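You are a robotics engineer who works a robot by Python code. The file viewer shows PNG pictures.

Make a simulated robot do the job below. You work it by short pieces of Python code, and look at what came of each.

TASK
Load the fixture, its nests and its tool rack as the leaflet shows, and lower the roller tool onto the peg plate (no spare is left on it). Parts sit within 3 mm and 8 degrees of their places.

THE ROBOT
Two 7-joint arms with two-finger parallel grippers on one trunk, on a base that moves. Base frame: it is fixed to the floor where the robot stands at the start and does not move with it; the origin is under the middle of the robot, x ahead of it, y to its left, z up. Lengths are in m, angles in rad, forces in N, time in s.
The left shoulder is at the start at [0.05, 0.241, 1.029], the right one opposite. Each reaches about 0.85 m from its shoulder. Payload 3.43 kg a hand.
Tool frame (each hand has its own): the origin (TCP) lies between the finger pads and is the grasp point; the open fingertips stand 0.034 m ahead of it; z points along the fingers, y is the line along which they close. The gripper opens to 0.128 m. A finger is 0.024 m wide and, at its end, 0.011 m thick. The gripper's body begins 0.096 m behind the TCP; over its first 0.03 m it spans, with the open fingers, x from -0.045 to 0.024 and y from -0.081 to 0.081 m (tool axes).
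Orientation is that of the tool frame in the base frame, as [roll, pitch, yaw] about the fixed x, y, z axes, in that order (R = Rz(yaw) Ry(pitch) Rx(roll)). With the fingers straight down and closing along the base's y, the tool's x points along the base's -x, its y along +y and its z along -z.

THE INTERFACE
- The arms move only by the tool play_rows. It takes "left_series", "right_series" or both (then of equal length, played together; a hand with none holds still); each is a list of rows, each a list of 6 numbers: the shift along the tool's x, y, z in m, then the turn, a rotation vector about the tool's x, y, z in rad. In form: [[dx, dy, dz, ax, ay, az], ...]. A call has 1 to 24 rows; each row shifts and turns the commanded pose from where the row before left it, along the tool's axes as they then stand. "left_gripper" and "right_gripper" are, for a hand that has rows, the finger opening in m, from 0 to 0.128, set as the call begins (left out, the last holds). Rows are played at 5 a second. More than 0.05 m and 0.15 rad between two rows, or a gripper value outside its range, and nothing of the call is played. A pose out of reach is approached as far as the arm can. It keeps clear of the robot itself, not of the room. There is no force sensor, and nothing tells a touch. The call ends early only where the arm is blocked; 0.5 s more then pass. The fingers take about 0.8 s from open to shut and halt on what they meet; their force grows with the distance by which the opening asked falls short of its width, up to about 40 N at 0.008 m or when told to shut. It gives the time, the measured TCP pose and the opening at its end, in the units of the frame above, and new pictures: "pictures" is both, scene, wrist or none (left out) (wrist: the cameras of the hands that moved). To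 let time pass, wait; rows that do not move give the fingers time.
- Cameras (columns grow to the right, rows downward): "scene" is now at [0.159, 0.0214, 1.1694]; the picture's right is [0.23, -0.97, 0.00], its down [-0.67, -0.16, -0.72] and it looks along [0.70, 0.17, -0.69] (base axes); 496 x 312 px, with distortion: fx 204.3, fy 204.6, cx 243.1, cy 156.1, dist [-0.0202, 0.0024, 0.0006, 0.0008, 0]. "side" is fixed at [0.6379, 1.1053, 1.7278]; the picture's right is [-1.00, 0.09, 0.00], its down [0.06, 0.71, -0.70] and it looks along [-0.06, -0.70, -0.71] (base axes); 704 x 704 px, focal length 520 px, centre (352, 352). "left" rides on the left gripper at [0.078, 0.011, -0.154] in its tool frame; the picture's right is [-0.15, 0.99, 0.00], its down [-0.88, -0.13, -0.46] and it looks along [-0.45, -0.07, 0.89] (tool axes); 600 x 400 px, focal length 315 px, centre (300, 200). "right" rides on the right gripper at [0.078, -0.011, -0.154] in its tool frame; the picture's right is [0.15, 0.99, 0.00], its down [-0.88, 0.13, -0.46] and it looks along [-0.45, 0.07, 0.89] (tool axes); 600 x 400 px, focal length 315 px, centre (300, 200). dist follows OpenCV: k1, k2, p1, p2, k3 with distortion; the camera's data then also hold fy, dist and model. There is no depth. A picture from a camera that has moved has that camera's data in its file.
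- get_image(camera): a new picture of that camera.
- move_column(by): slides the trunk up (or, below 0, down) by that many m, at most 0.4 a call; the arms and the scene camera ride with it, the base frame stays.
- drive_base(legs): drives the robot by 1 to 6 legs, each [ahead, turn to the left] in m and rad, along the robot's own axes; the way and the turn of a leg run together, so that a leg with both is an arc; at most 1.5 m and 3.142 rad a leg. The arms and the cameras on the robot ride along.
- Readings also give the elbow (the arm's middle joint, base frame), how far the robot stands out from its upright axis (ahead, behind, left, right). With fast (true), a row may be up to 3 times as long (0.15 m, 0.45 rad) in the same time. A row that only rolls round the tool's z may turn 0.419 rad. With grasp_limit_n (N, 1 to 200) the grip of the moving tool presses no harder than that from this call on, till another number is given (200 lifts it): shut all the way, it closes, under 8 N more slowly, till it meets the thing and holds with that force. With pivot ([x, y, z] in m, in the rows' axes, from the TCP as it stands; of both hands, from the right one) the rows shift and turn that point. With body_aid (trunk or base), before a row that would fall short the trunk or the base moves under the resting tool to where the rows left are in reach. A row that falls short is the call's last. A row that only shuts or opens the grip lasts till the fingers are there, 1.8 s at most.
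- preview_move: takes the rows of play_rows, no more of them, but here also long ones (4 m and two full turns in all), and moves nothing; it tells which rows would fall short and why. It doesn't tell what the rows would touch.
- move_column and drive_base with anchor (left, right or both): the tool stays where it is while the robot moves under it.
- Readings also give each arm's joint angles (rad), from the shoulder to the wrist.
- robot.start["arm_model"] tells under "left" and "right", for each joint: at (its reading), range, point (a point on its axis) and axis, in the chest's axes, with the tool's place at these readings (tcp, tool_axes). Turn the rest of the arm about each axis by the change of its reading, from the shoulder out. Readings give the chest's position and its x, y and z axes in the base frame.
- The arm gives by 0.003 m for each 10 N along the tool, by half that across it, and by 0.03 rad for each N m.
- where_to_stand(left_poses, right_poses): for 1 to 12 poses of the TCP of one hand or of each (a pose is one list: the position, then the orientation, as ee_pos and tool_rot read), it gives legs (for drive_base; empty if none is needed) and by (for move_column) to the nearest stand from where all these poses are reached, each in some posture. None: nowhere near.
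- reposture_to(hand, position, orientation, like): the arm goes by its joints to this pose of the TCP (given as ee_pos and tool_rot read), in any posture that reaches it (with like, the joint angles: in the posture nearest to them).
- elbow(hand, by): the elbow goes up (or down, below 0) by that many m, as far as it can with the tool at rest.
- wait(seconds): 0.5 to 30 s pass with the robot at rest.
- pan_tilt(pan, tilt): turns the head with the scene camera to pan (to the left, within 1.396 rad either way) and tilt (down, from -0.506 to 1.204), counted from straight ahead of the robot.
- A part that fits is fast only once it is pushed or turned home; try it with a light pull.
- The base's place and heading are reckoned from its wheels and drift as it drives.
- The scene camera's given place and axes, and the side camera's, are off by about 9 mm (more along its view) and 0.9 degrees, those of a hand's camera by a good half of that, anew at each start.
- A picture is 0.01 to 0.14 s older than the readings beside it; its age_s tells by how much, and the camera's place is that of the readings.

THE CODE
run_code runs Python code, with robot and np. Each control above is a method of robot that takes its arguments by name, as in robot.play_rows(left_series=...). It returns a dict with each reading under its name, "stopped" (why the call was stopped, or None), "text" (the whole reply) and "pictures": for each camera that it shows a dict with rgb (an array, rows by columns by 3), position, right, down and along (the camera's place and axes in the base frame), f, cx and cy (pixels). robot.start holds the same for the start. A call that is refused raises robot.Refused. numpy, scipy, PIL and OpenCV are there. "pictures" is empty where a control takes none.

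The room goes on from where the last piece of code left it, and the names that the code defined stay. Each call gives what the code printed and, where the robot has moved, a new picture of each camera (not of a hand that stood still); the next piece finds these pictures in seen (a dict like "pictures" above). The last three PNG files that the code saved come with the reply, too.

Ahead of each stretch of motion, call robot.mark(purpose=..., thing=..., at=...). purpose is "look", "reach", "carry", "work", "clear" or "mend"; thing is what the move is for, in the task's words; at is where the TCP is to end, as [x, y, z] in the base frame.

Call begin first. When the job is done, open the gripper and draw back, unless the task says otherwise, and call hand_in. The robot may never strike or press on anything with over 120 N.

Request:
begin()

```text
The code runs in /workdir/runs/start0.
time: 0.0
left_ee_pos: [0.4226, 0.3378, 1.1452]
left_tool_rot: [3.14, 0.001, 3.14]
left_opening: 0.1278
left_joint angles: [-0.38, 2.494, 0.761, 1.23, 2.354, -1.937, 0.347]
left_elbow: [0.1583, 0.4154, 1.2602]
right_ee_pos: [0.3032, -0.0195, 1.208]
right_tool_rot: [3.14, 0.0, -3.141]
right_opening: 0.1281
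right_joint angles: [2.648, 0.136, -1.665, 1.147, -0.564, 2.011, -1.941]
right_elbow: [0.1966, -0.2606, 1.3024]
trunk travel left (down, up): [-0.2, 0.201]
robot x, y, heading: [-0.0014, 0.0049, 0.005]
stands out: [0.467, 0.28, 0.489, 0.328]
chest position: [0.0003, -0.0, 1.029]
chest axes: [[1.0, 0.0, 0.0], [0.0, 1.0, 0.0], [0.0, 0.0, 1.0]]
head pan, tilt: [0.236, 0.763]
at 0 s; pictures: scene, right, left, side
```

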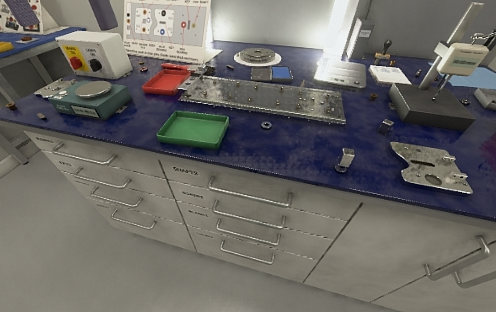

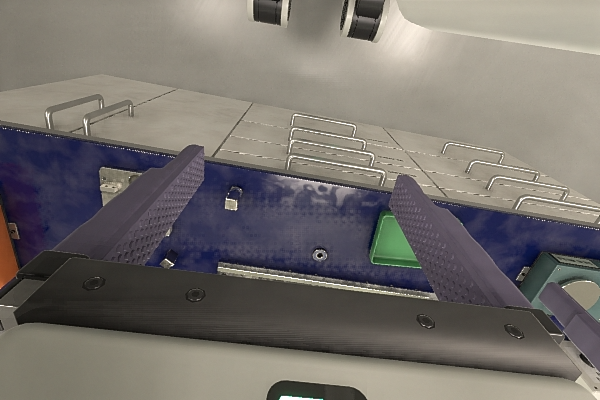

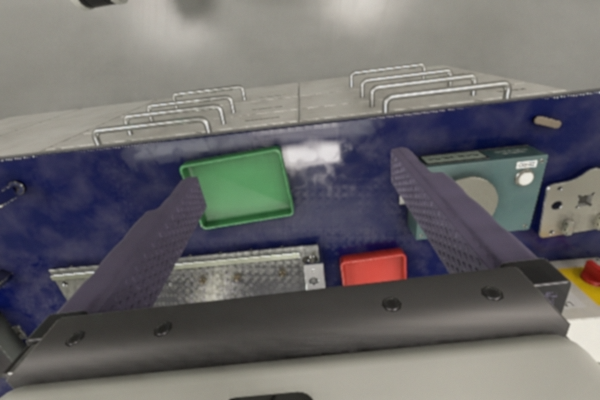

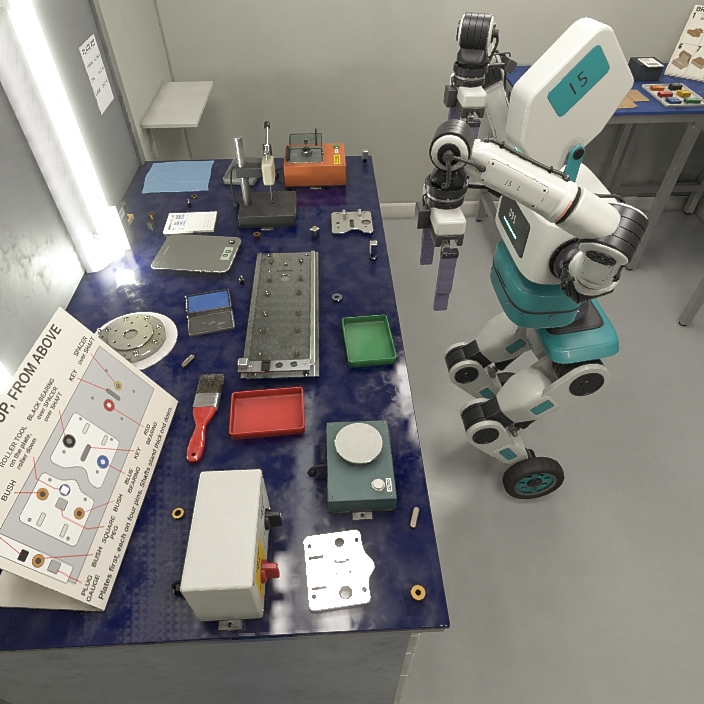

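```python
from PIL import Image
import cv2, os
print(robot.start.keys())
P=robot.start['pictures']
for k,v in P.items():
    print(k,{a:(b if a!='rgb' else b.shape) for a,b in v.items()})
print(robot.start['arm_model'])
print(robot.start['text'])
def crop(img,box,s,name,rot=0):
    x0,y0,x1,y1=box
    im=Image.fromarray(np.asarray(img).astype(np.uint8)).crop(box).resize((int((x1-x0)*s),int((y1-y0)*s)),Image.LANCZOS)
    if rot: im=im.rotate(rot,expand=True,resample=Image.BICUBIC)
    im.save(name)
crop(P['side']['rgb'],(0,300,200,620),4,'a.png',rot=-60)
crop(P['side']['rgb'],(100,140,420,400),4,'b.png')
crop(P['side']['rgb'],(140,380,460,640),4,'c.png')
```

```text
dict_keys(['stopped', 'text', 'time', 'left_ee_pos', 'left_tool_rot', 'left_opening', 'left_joint angles', 'left_elbow', 'right_ee_pos', 'right_tool_rot', 'right_opening', 'right_joint angles', 'right_elbow', 'trunk travel left (down, up)', 'robot x, y, heading', 'stands out', 'chest position', 'chest axes', 'head pan, tilt', 'pictures', 'arm_model'])
scene {'position': array([0.159 , 0.0214, 1.1694]), 'right': array([ 0.2341, -0.9722,  0.    ]), 'down': array([-0.672 , -0.1618, -0.7226]), 'along': array([ 0.7026,  0.1692, -0.6912]), 'f': 204.3, 'cx': 243.1, 'cy': 156.1, 'fy': 204.6, 'dist': array([-0.0202,  0.0024,  0.0006,  0.0008,  0.    ]), 'model': 'radial', 'age_s': 0.053, 'rgb': (312, 496, 3)}
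right {'position': array([ 0.225 , -0.0325,  1.3607]), 'right': array([-1.460e-01,  9.893e-01, -4.000e-04]), 'down': array([0.8802, 0.1301, 0.4564]), 'along': array([ 0.4516,  0.0663, -0.8897]), 'f': 314.6, 'cx': 300.0, 'cy': 200.0, 'age_s': 0.037, 'rgb': (400, 600, 3)}
left {'position': array([0.3447, 0.3481, 1.3001]), 'right': array([ 1.456e-01,  9.893e-01, -6.000e-04]), 'down': array([ 0.8802, -0.1293,  0.4566]), 'along': array([ 0.4516, -0.0671, -0.8897]), 'f': 314.6, 'cx': 300.0, 'cy': 200.0, 'age_s': 0.022, 'rgb': (400, 600, 3)}
side {'position': array([0.6379, 1.1053, 1.7278]), 'right': array([-0.9963,  0.0855,  0.    ]), 'down': array([ 0.061 ,  0.7105, -0.7011]), 'along': array([-0.06  , -0.6985, -0.7131]), 'f': 520.0, 'cx': 352.0, 'cy': 352.0, 'age_s': 0.056, 'rgb': (704, 704, 3)}
{'left': {'at': [-0.37978, 2.49355, 0.76131, 1.23098, 2.35393, -1.93697, 0.34732], 'range': [[-1.15192, 2.96706], [-0.40143, 2.56563], [-2.56563, 2.56563], [0.03491, 2.51327], [-2.86234, 2.86234], [-2.00713, 2.00713], [-3.00197, 3.00197]], 'point': [[0.05, 0.1767, 0.0], [0.05, 0.2411, 0.0], [0.0775, 0.2973, 0.0689], [0.1582, 0.4173, 0.2319], [0.2425, 0.4019, 0.2795], [0.4216, 0.3371, 0.3526], [0.4216, 0.3371, 0.2976]], 'axis': [[0.0, -1.0, 0.0], [0.9287, 0.0, -0.3707], [-0.2956, -0.6036, -0.7405], [0.4787, 0.5772, -0.6616], [-0.878, 0.3174, -0.3584], [-0.3399, -0.9405, -0.0001], [-0.0003, 0.0, 1.0]], 'slides': [False, False, False, False, False, False, False], 'tcp': [0.4217, 0.3371, 0.1166], 'tool_axes': [[-1.0, -0.0005, -0.0003], [-0.0005, 1.0, 0.0], [0.0003, 0.0, -1.0]]}, 'right': {'at': [2.64766, 0.13561, -1.66574, 1.14668, -0.56357, 2.00992, -1.94063], 'range': [[-1.15192, 2.96706], [-0.40143, 2.56563], [-2.56563, 2.56563], [0.03491, 2.51327], [-2.86234, 2.86234], [-2.00713, 2.00713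], [-3.00197, 3.00197]], 'point': [[0.05, -0.1768, 0.0], [0.05, -0.2412, 0.0], [0.0937, -0.2537, 0.0811], [0.1985, -0.2634, 0.2719], [0.2373, -0.193, 0.3281], [0.3041, -0.021, 0.4151], [0.3042, -0.0209, 0.3601]], 'axis': [[0.0, -1.0, 0.0], [0.8805, 0.0, -0.474], [0.4697, -0.1353, 0.8724], [-0.8705, 0.0939, 0.4832], [0.3275, 0.8433, 0.4262], [-0.9321, 0.3621, -0.0001], [0.0005, 0.001, -1.0]], 'slides': [False, False, False, False, False, False, False], 'tcp': [0.3043, -0.0207, 0.1791], 'tool_axes': [[-1.0, 0.0007, -0.0005], [0.0007, 1.0, 0.001], [0.0005, 0.001, -1.0]]}}
time: 0.0
left_ee_pos: [0.4226, 0.3378, 1.1452]
left_tool_rot: [3.14, 0.001, 3.14]
left_opening: 0.1278
left_joint angles: [-0.38, 2.494, 0.761, 1.23, 2.354, -1.937, 0.347]
left_elbow: [0.1583, 0.4154, 1.2602]
right_ee_pos: [0.3032, -0.0195, 1.208]
right_tool_rot: [3.14, 0.0, -3.141]
right_opening: 0.1281
right_joint angles: [2.648, 0.136, -1.665, 1.147, -0.564, 2.011, -1.941]
right_elbow: [0.1966, -0.2606, 1.3024]
trunk travel left (down, up): [-0.2, 0.201]
robot x, y, heading: [-0.0014, 0.0049, 0.005]
stands out: [0.467, 0.28, 0.489, 0.328]
chest position: [0.0003, -0.0, 1.029]
chest axes: [[1.0, 0.0, 0.0], [0.0, 1.0, 0.0], [0.0, 0.0, 1.0]]
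head pan, tilt: [0.236, 0.763]
at 0 s; pictures: a.png, b.png, c.png
```

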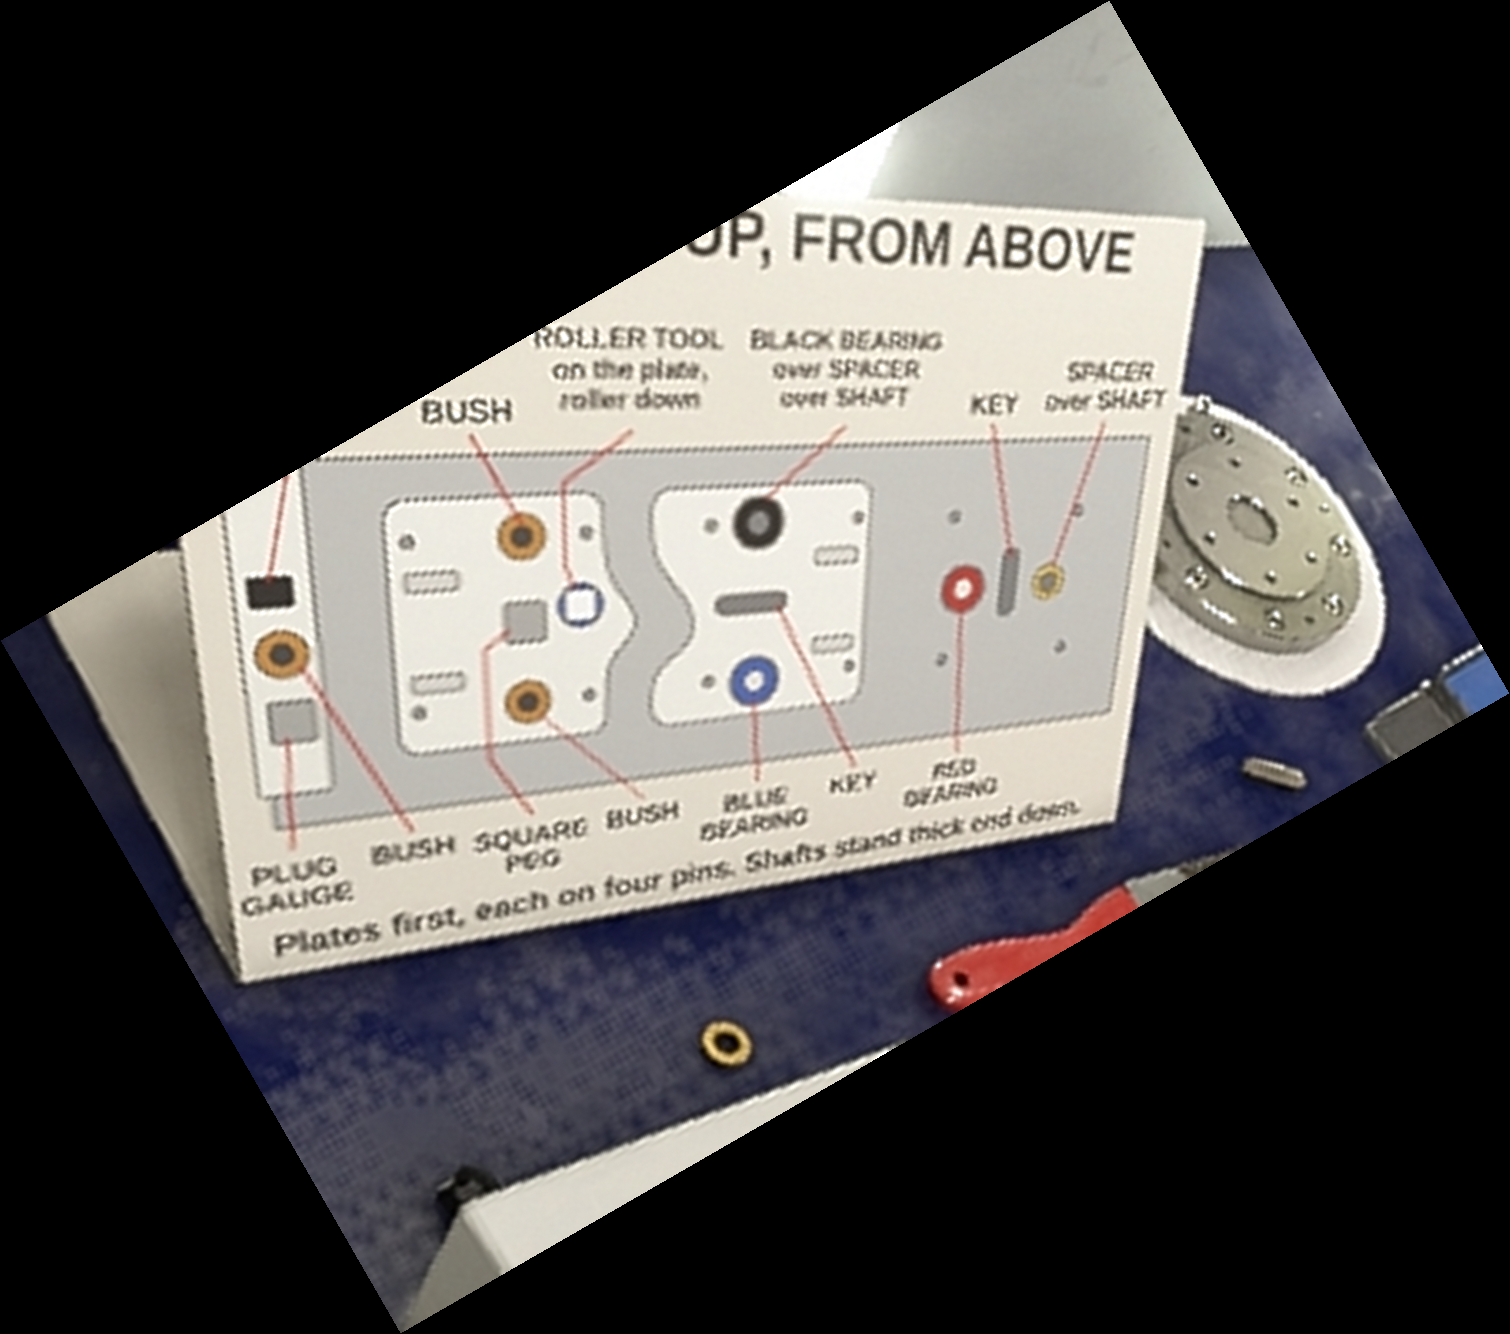

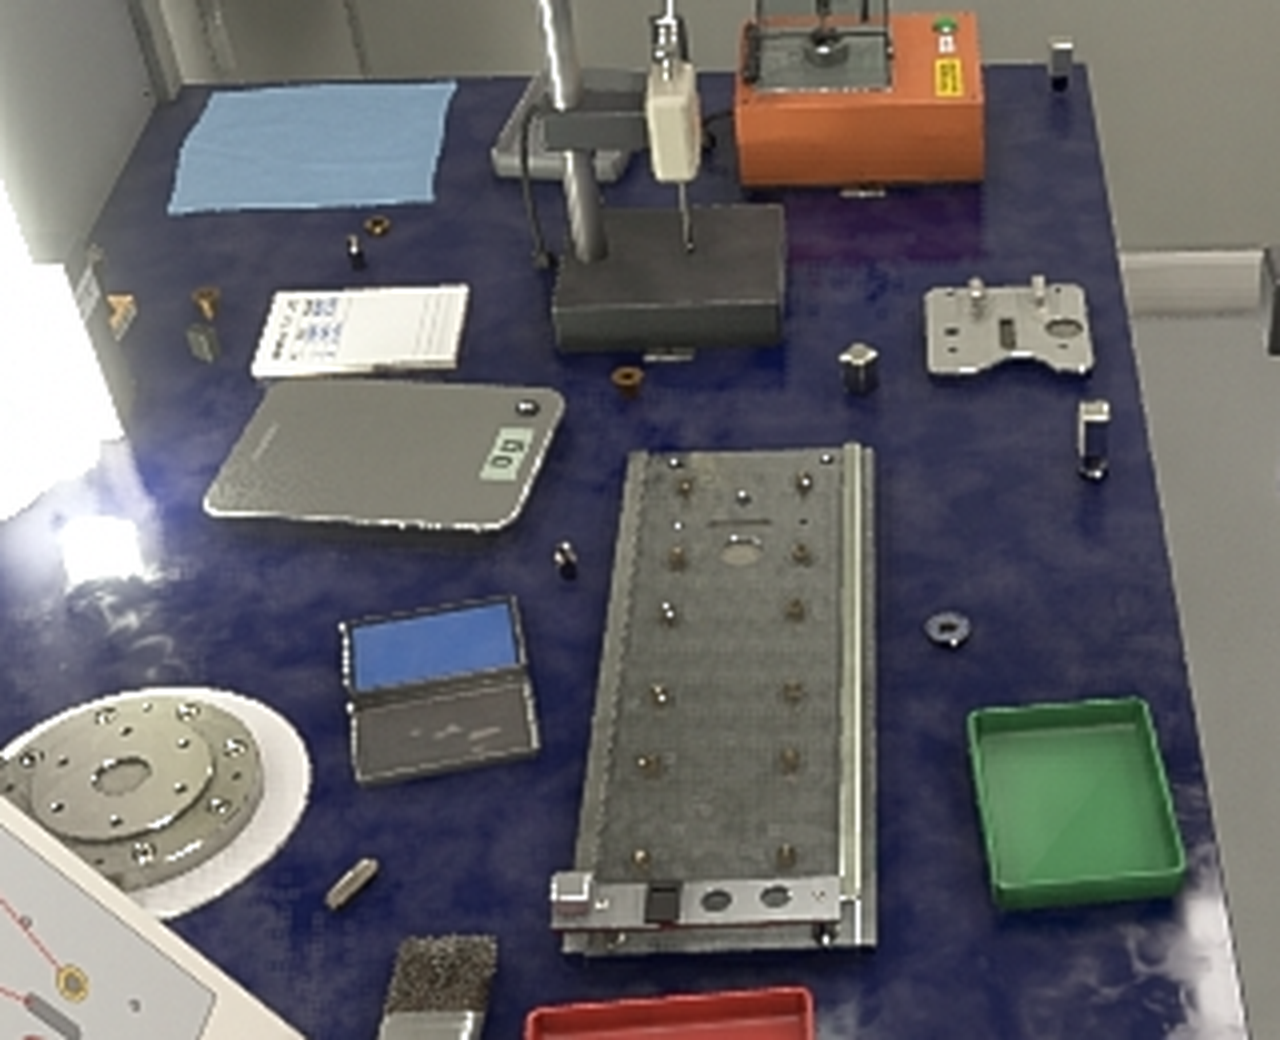

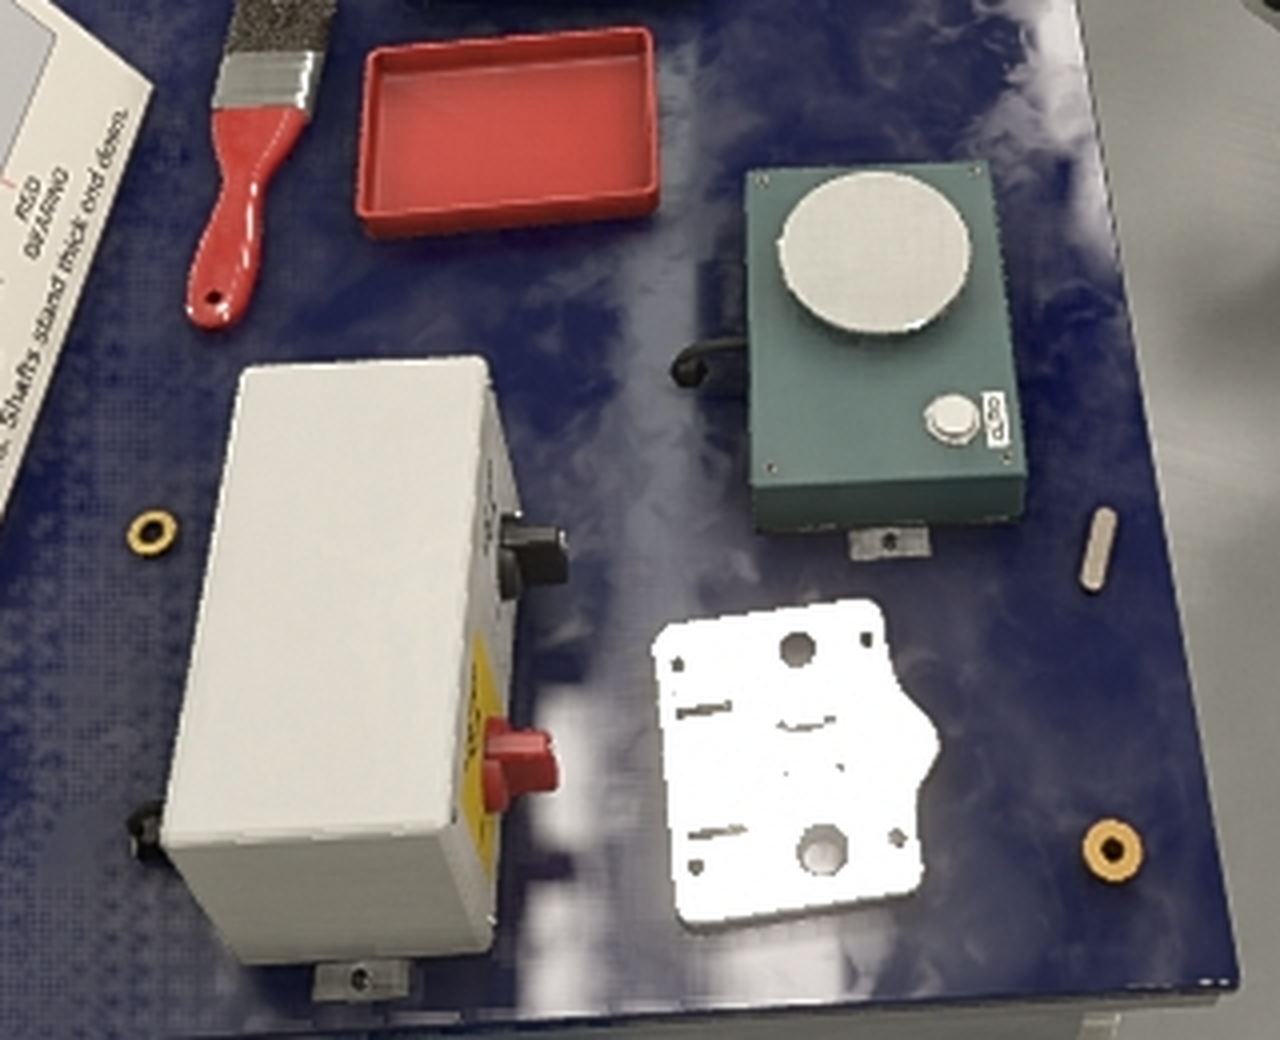

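```python
crop(P['scene']['rgb'],(0,0,250,160),6,'a.png')
crop(P['scene']['rgb'],(246,0,496,220),6,'b.png')
crop(P['scene']['rgb'],(20,120,370,300),4,'c.png')
```

```text
at 0 s; pictures: a.png, b.png, c.png
```

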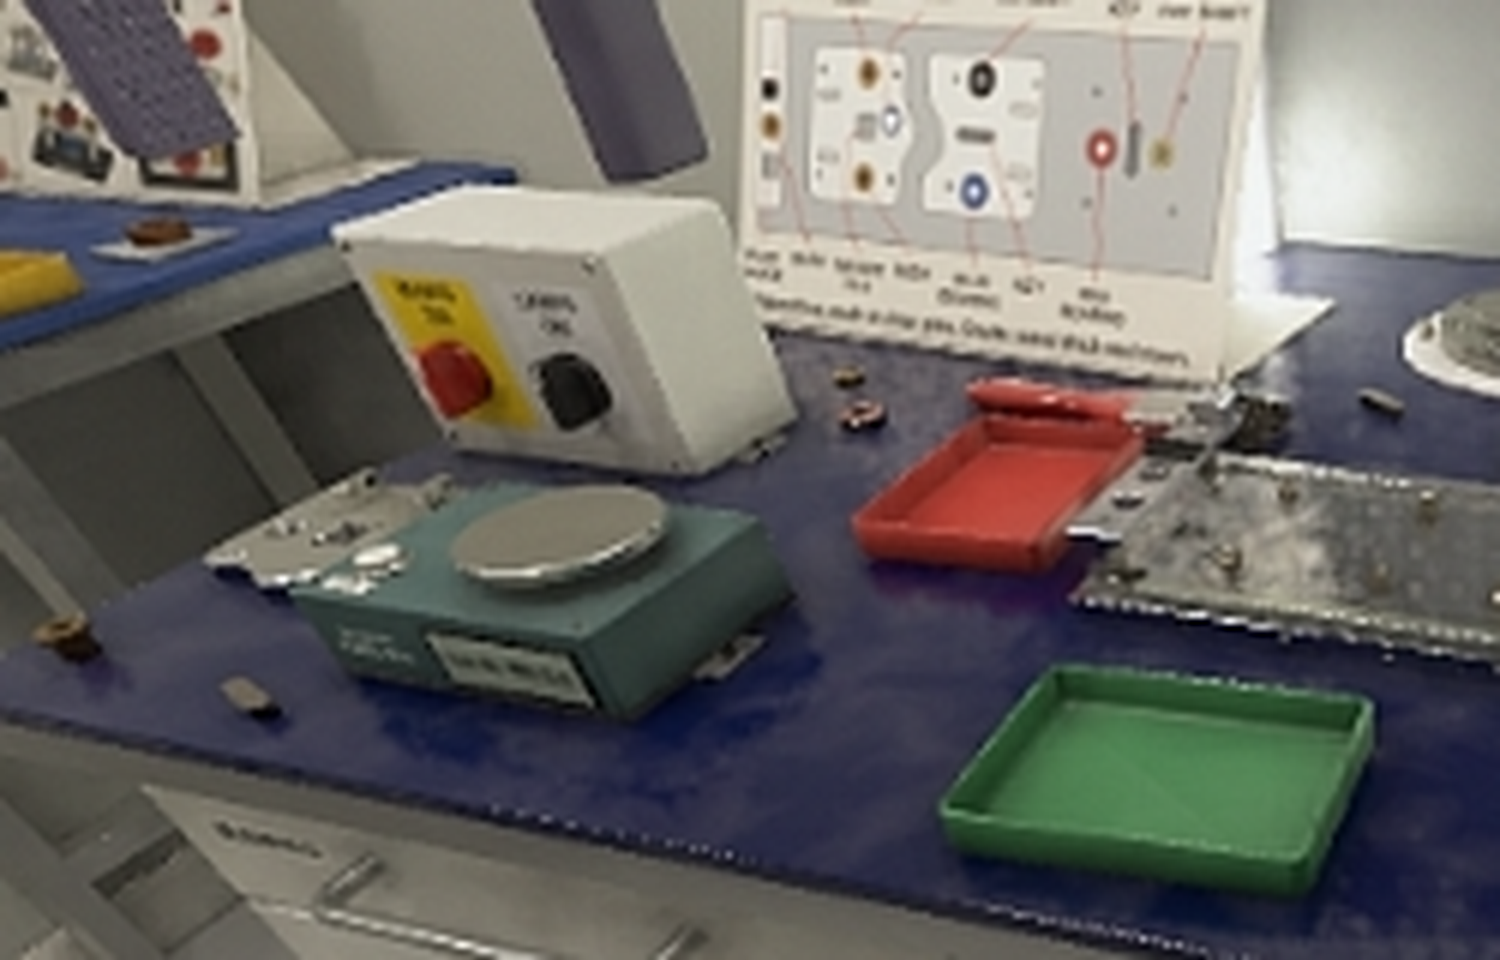

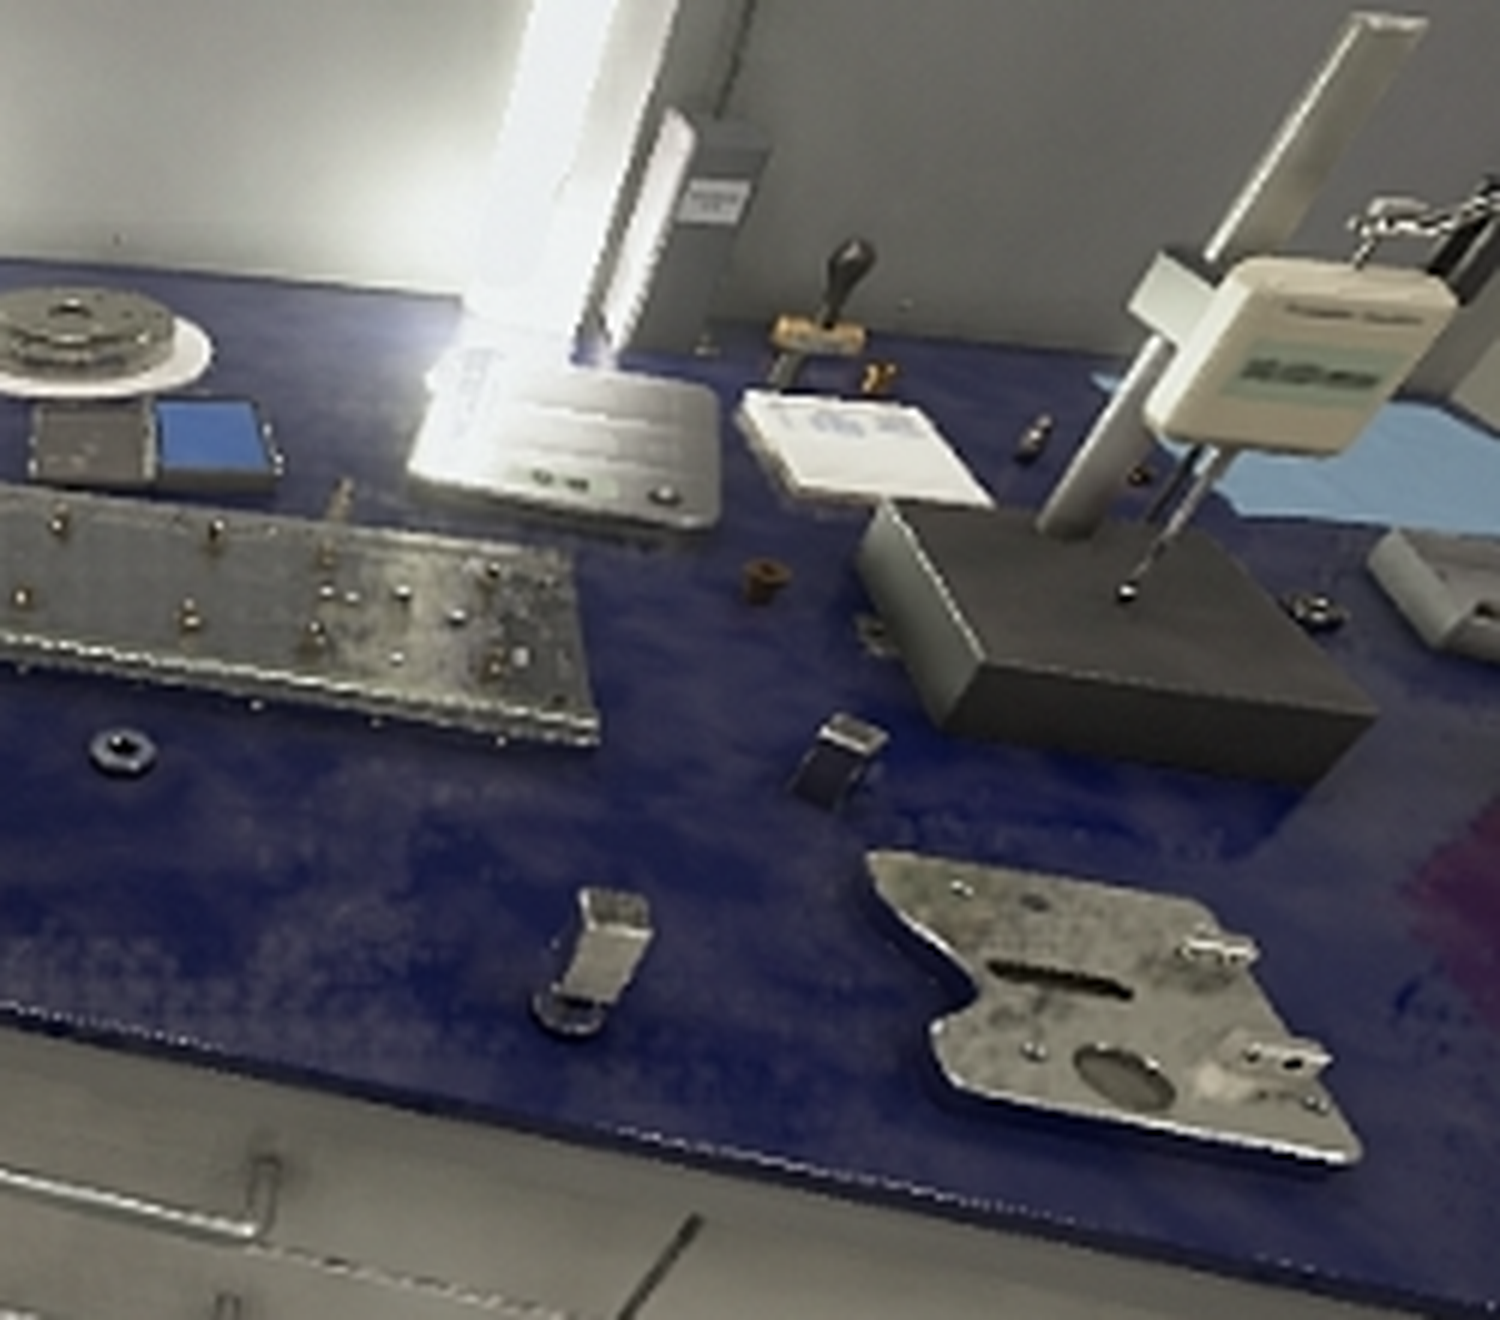

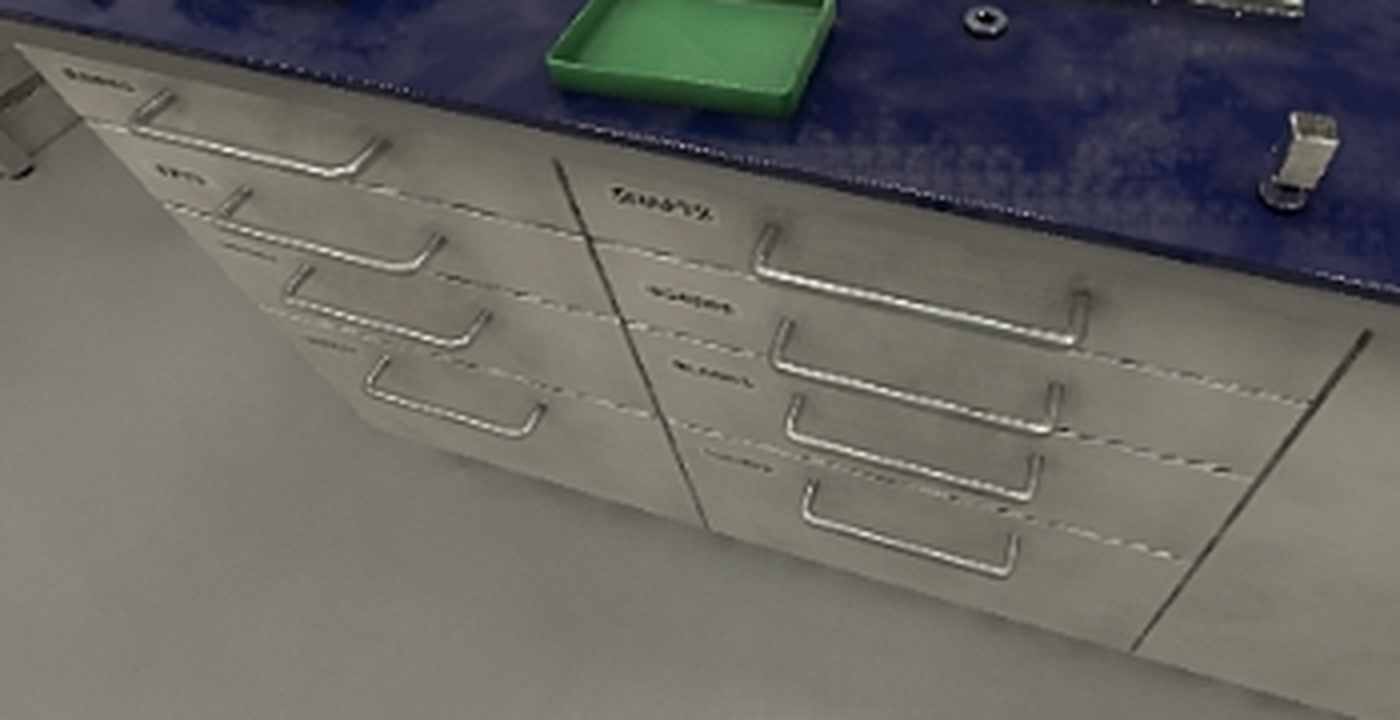

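```python
from scipy.spatial.transform import Rotation as Rot
from scipy.optimize import least_squares
np.set_printoptions(precision=4,suppress=True,linewidth=150)
def camR(c): 
    M=np.array([c['right'],c['down'],c['along']],float).T
    u,s,vt=np.linalg.svd(M); return u@vt
def Kmat(c): return np.array([[c['f'],0,c['cx']],[0,c.get('fy',c['f']),c['cy']],[0,0,1.]])
def proj(c,X):
    X=np.asarray(X,float); sh=X.shape[:-1]
    p=(X.reshape(-1,3)-c['position'])@camR(c)
    x=p[:,0]/p[:,2]; y=p[:,1]/p[:,2]
    if 'dist' in c:
        k1,k2,p1,p2,k3=c['dist']; r2=x*x+y*y; q=1+k1*r2+k2*r2**2+k3*r2**3
        x,y=x*q+2*p1*x*y+p2*(r2+2*x*x), y*q+p1*(r2+2*y*y)+2*p2*x*y
    return np.stack([c['f']*x+c['cx'],c.get('fy',c['f'])*y+c['cy']],-1).reshape(sh+(2,))
def ray(c,uv):
    uv=np.asarray(uv,float)
    if 'dist' in c:
        n=cv2.undistortPoints(uv.reshape(1,1,2),Kmat(c),np.array(c['dist'],float))[0,0]
    else: n=(uv-[c['cx'],c['cy']])/c['f']
    d=camR(c)@np.array([n[0],n[1],1.]); return d/np.linalg.norm(d)
def onz(c,uv,z):
    d=ray(c,uv); return c['position']+d*(z-c['position'][2])/d[2]
def tri(obs):
    A=np.zeros((3,3));b=np.zeros(3)
    for c,uv in obs:
        d=ray(c,uv);M=np.eye(3)-np.outer(d,d);A+=M;b+=M@c['position']
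    X=np.linalg.solve(A,b)
    return X,[np.round(proj(c,X)-uv,1) for c,uv in obs]
S=P['side'];C=P['scene'];L=P['left'];Rr=P['right']
print('blue',tri([(S,(337,297)),(C,(266.5,124.7)),(Rr,(320,254.5))]))
print('key1',tri([(S,(414.5,517)),(C,(41.3,115.5)),(L,(547,122))]))
print('bush1',tri([(S,(418,592.5)),(C,(10.5,105))]))
print('key2',tri([(S,(188,361)),(C,(230,67))]))
print('spacer1',tri([(S,(178,513)),(C,(141.5,62.5))]))
print('bush2',tri([(S,(257,234)),(C,(374,95.5))]))
print('roller top',tri([(S,(373.7,242.5)),(C,(348.5,151.2)),(Rr,(231,204.5))]))
print('peg top',tri([(S,(314.7,229)),(C,(388.3,122))]))
```

```text
blue (array([0.5871, 0.0619, 0.8693]), [array([ 0. , -0.1]), array([0.7, 0.7]), array([1.1, 0.8])])
key1 (array([0.4929, 0.6753, 0.8651]), [array([-1.9, -1.6]), array([1.1, 0.9]), array([ 4.7, -2.4])])
bush1 (array([0.509 , 0.8094, 0.8744]), [array([-0.8, -0.3]), array([-0.6,  0.2])])
key2 (array([0.9397, 0.2624, 0.8709]), [array([-0.1, -0.1]), array([-0.,  0.])])
spacer1 (array([0.9087, 0.6363, 0.8696]), [array([-0.5, -0.5]), array([-0.2,  0.2])])
bush2 (array([ 0.8028, -0.2298,  0.881 ]), [array([0.1, 0.5]), array([ 0.5, -0.4])])
roller top (array([ 0.4742, -0.1051,  0.9169]), [array([-0.1,  0.1]), array([1.5, 0.1]), array([1.4, 0.1])])
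peg top (array([ 0.6333, -0.2203,  0.8956]), [array([0.1, 0.3]), array([ 0.3, -0.2])])
at 0 s; pictures: none, as the robot has not moved
```

```python
from PIL import ImageDraw
def ortho(c,xr,yr,z,res,name=None,grid=0.05,rgb=None,interp=cv2.INTER_CUBIC,gamma=1.0):
    # picture: up = +x, left = +y
    H=int(round((xr[1]-xr[0])/res));W=int(round((yr[1]-yr[0])/res))
    xs=xr[1]-(np.arange(H)+.5)*res; ys=yr[1]-(np.arange(W)+.5)*res
    X=np.stack(list(np.meshgrid(xs,ys,indexing='ij'))+[np.full((H,W),z)],-1)
    uv=proj(c,X).astype(np.float32)
    src=np.asarray(c['rgb'] if rgb is None else rgb).astype(np.uint8)
    im=cv2.remap(src,uv[...,0],uv[...,1],interp)
    if gamma!=1: im=(255*(im/255.)**gamma).astype(np.uint8)
    if name:
        I=Image.fromarray(im);d=ImageDraw.Draw(I)
        if grid:
            for x in np.arange(np.ceil(xr[0]/grid)*grid,xr[1],grid):
                v=(xr[1]-x)/res; d.line([(0,v),(12,v)],fill=(255,255,0)); d.text((14,v-5),'%.3f'%x,fill=(255,255,0))
                for y in np.arange(np.ceil(yr[0]/grid)*grid,yr[1],grid):
                    u=(yr[1]-y)/res; d.line([(u-2,v),(u+2,v)],fill=(255,255,0)); d.line([(u,v-2),(u,v+2)],fill=(255,255,0))
            for y in np.arange(np.ceil(yr[0]/grid)*grid,yr[1],grid):
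                u=(yr[1]-y)/res; d.line([(u,0),(u,12)],fill=(255,255,0)); d.text((u-12,14),'%.3f'%y,fill=(255,255,0))
        I.save(name)
    return im
ortho(S,(0.38,1.25),(-0.8,0.92),0.865,0.001,'a.png',grid=0.1)
ortho(C,(0.38,1.25),(-0.8,0.92),0.865,0.001,'b.png',grid=0.1)
crop(P['left']['rgb'],(0,80,600,330),3,'c.png')
```

```text
at 0 s; pictures: a.png, b.png, c.png
```

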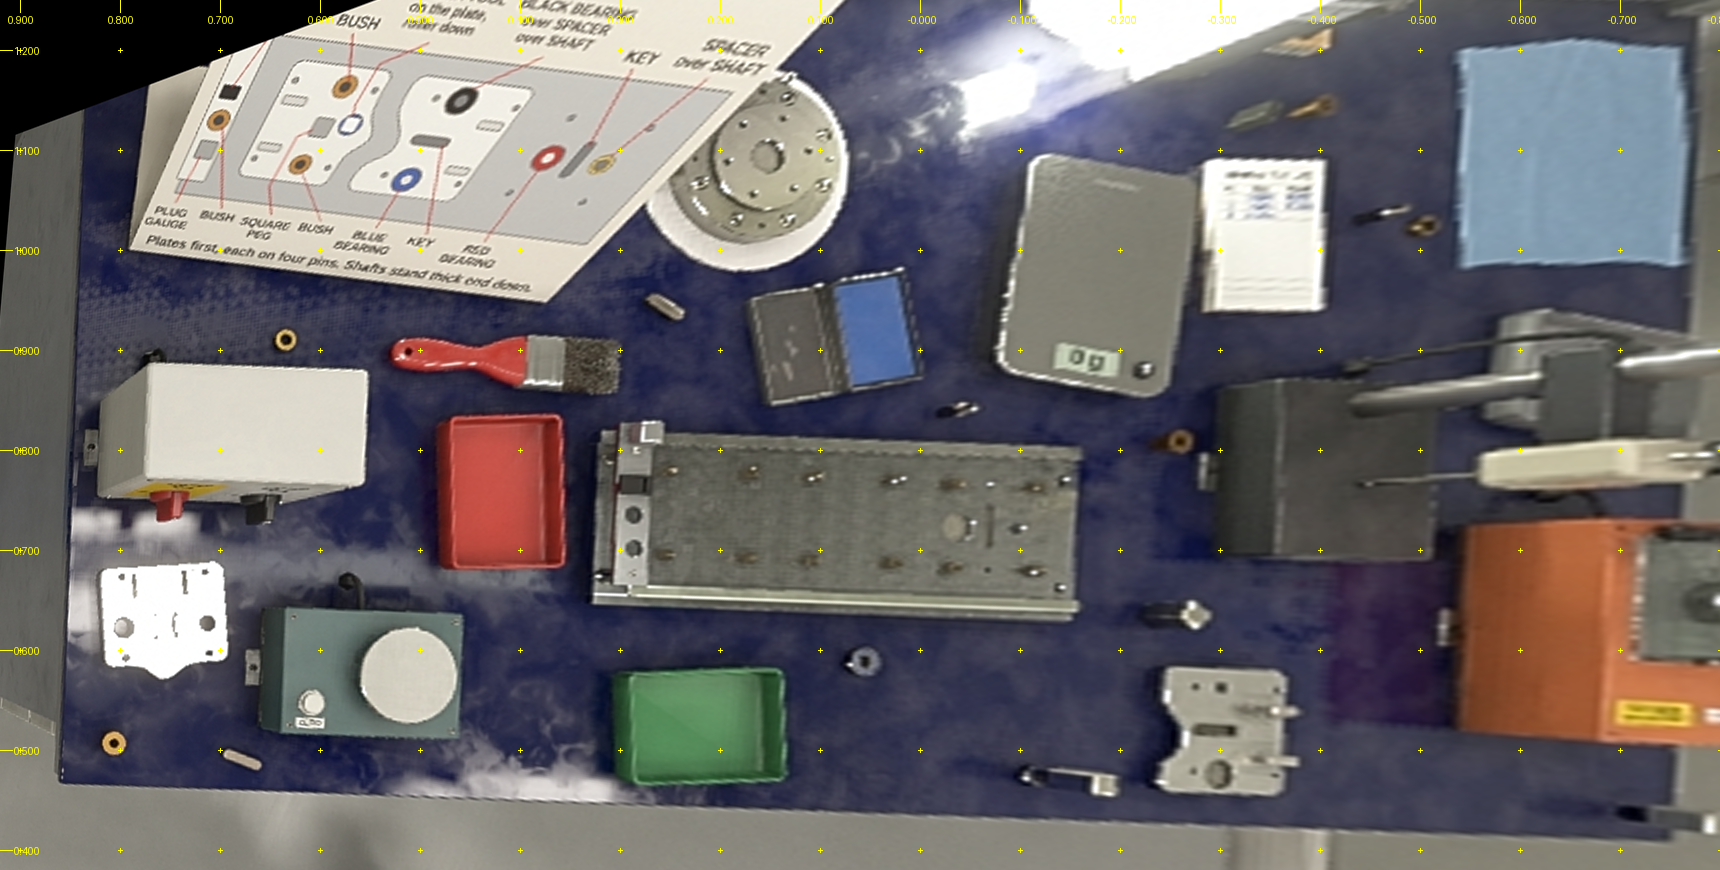

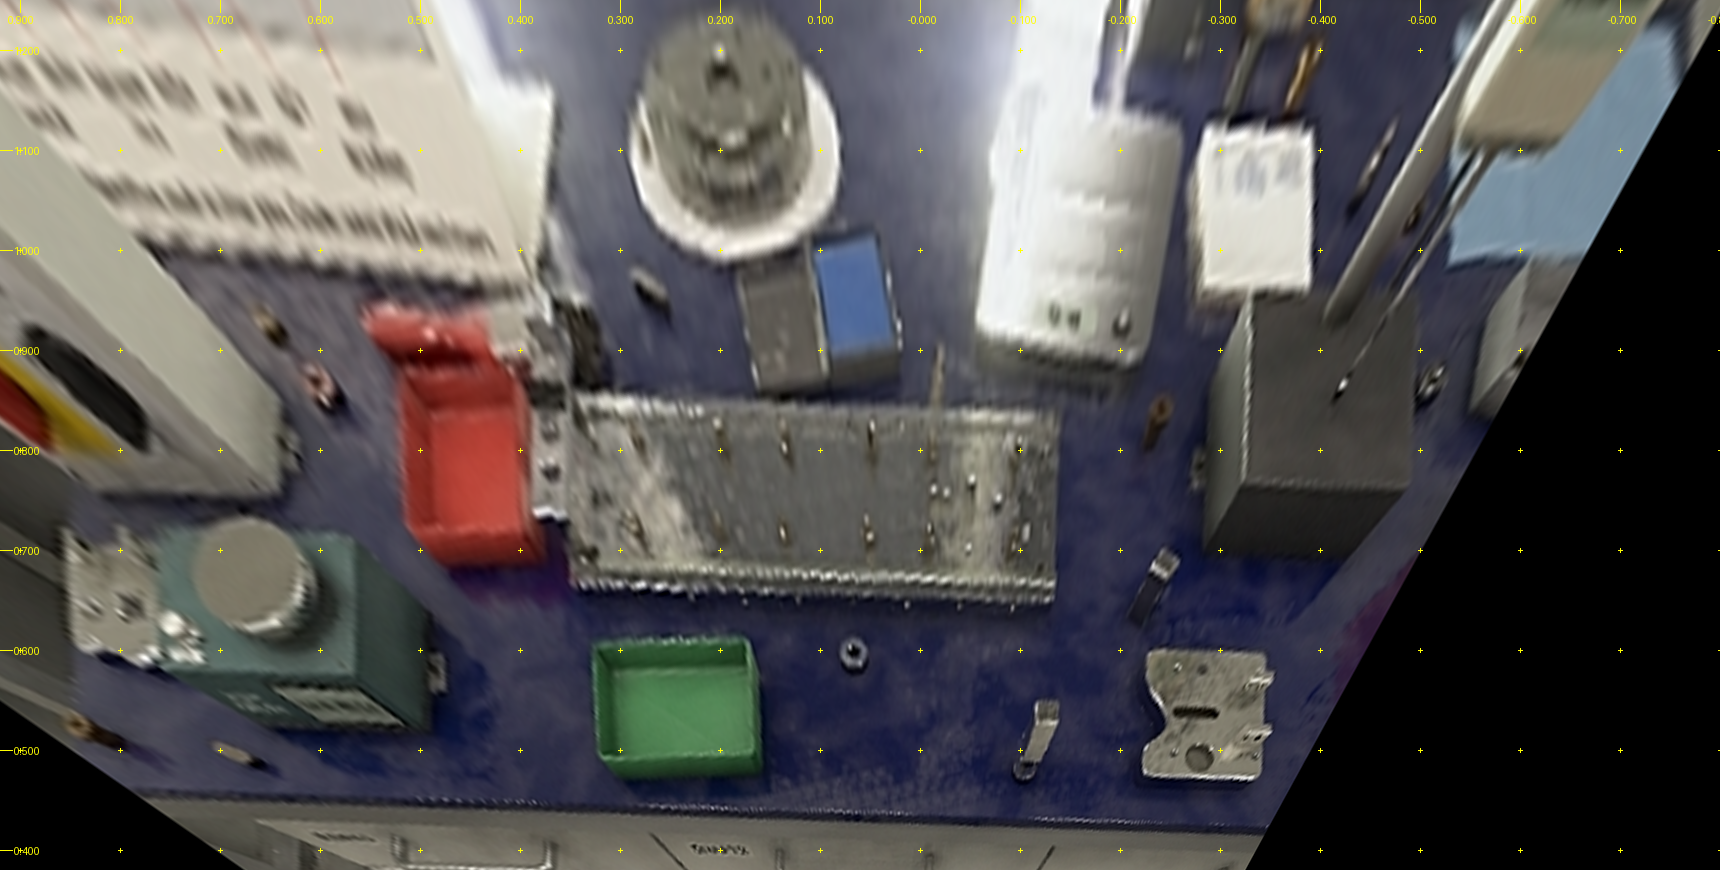

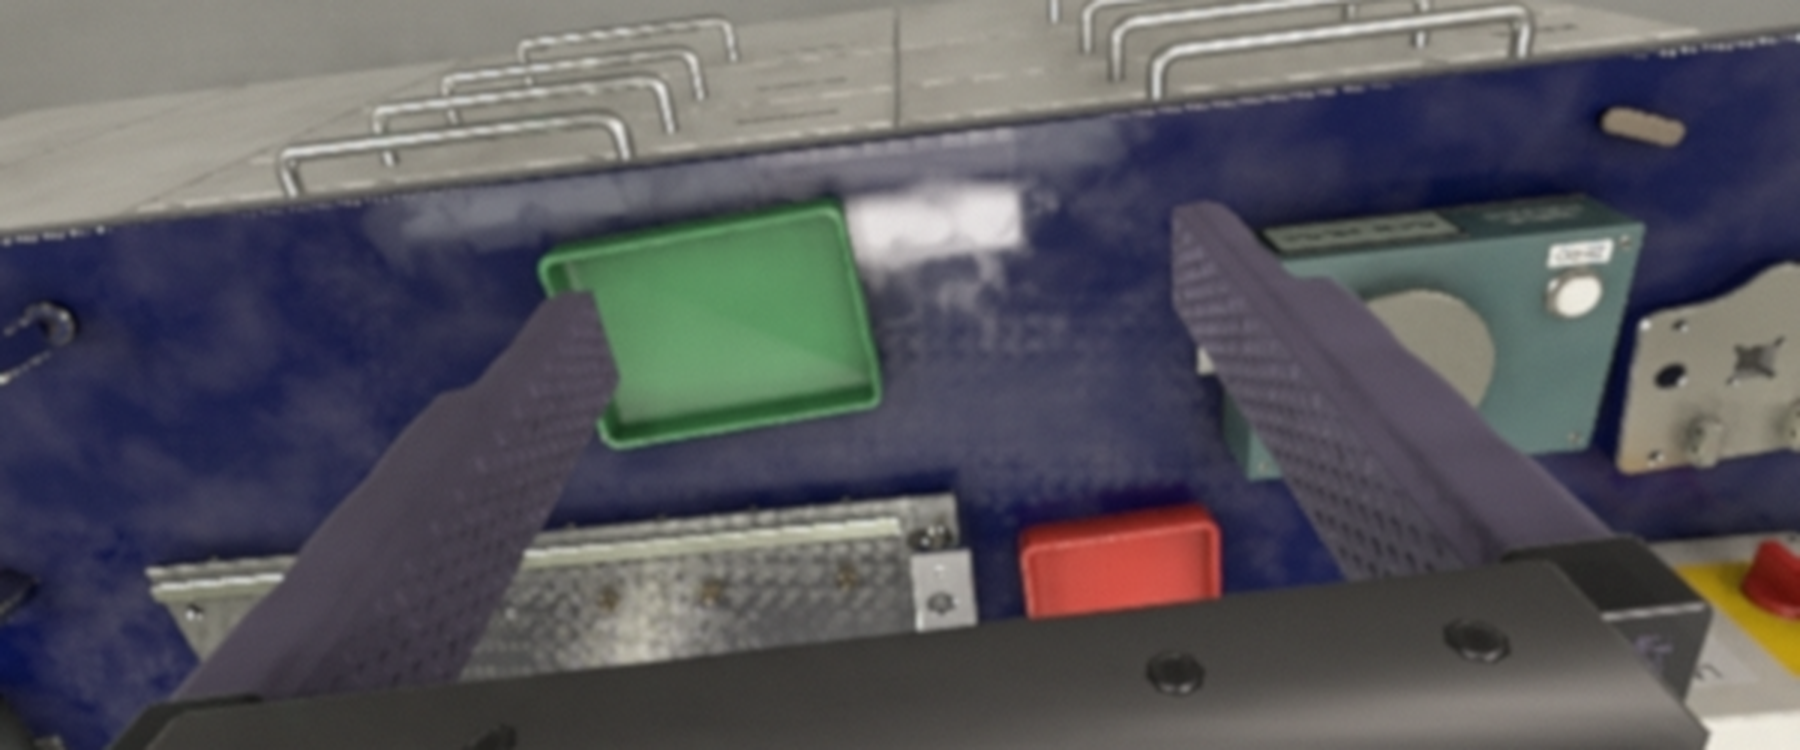

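```python
crop(S['rgb'],(400,180,660,520),4,'a.png')
crop(S['rgb'],(110,0,420,260),5,'b.png')
crop(S['rgb'],(225,335,335,390),12,'c.png')
def sym(uvl,uvr):
    f=lambda p: np.r_[proj(S,[p[0],p[1],p[2]])-uvl,proj(S,[p[0],-p[1],p[2]])-uvr]
    r=least_squares(f,[0,0.2,0.3]);return r.x,r.fun
print('knee',sym((490,432),(463,368)))
print('wheel',onz(S,(535,481),0.09),onz(S,(535,500),0.0))
print('far wall floor',onz(S,(400,219),0))
print('table corners',[onz(S,p,0.86) for p in [(371,156),(146,161),(449,627)]])
print(help(robot))
```

```text
knee (array([0.1128, 0.1467, 0.3349]), array([-2.6014,  0.8493,  2.9161, -0.952 ]))
wheel [-0.0923  0.1966  0.09  ] [-0.1066  0.2227 -0.    ]
far wall floor [ 0.0956 -1.7183  0.    ]
table corners [array([ 0.4071, -0.7569,  0.86  ]), array([ 1.2328, -0.7868,  0.86  ]), array([0.4669, 0.8596, 0.86  ])]
Help on Robot in module __main__ object:

class Robot(builtins.object)
 |  Methods defined here:
 |
 |  __getattr__(self, name)
 |
 |  __init__(self)
 |      Initialize self.  See help(type(self)) for accurate signature.
 |
 |  ----------------------------------------------------------------------
 |  Data descriptors defined here:
 |
 |  __dict__
 |      dictionary for instance variables
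 |
 |  __weakref__
 |      list of weak references to the object
 |
 |  ----------------------------------------------------------------------
 |  Data and other attributes defined here:
 |
 |  Refused = <class '__main__.Refused'>

None
at 0 s; pictures: a.png, b.png, c.png
```

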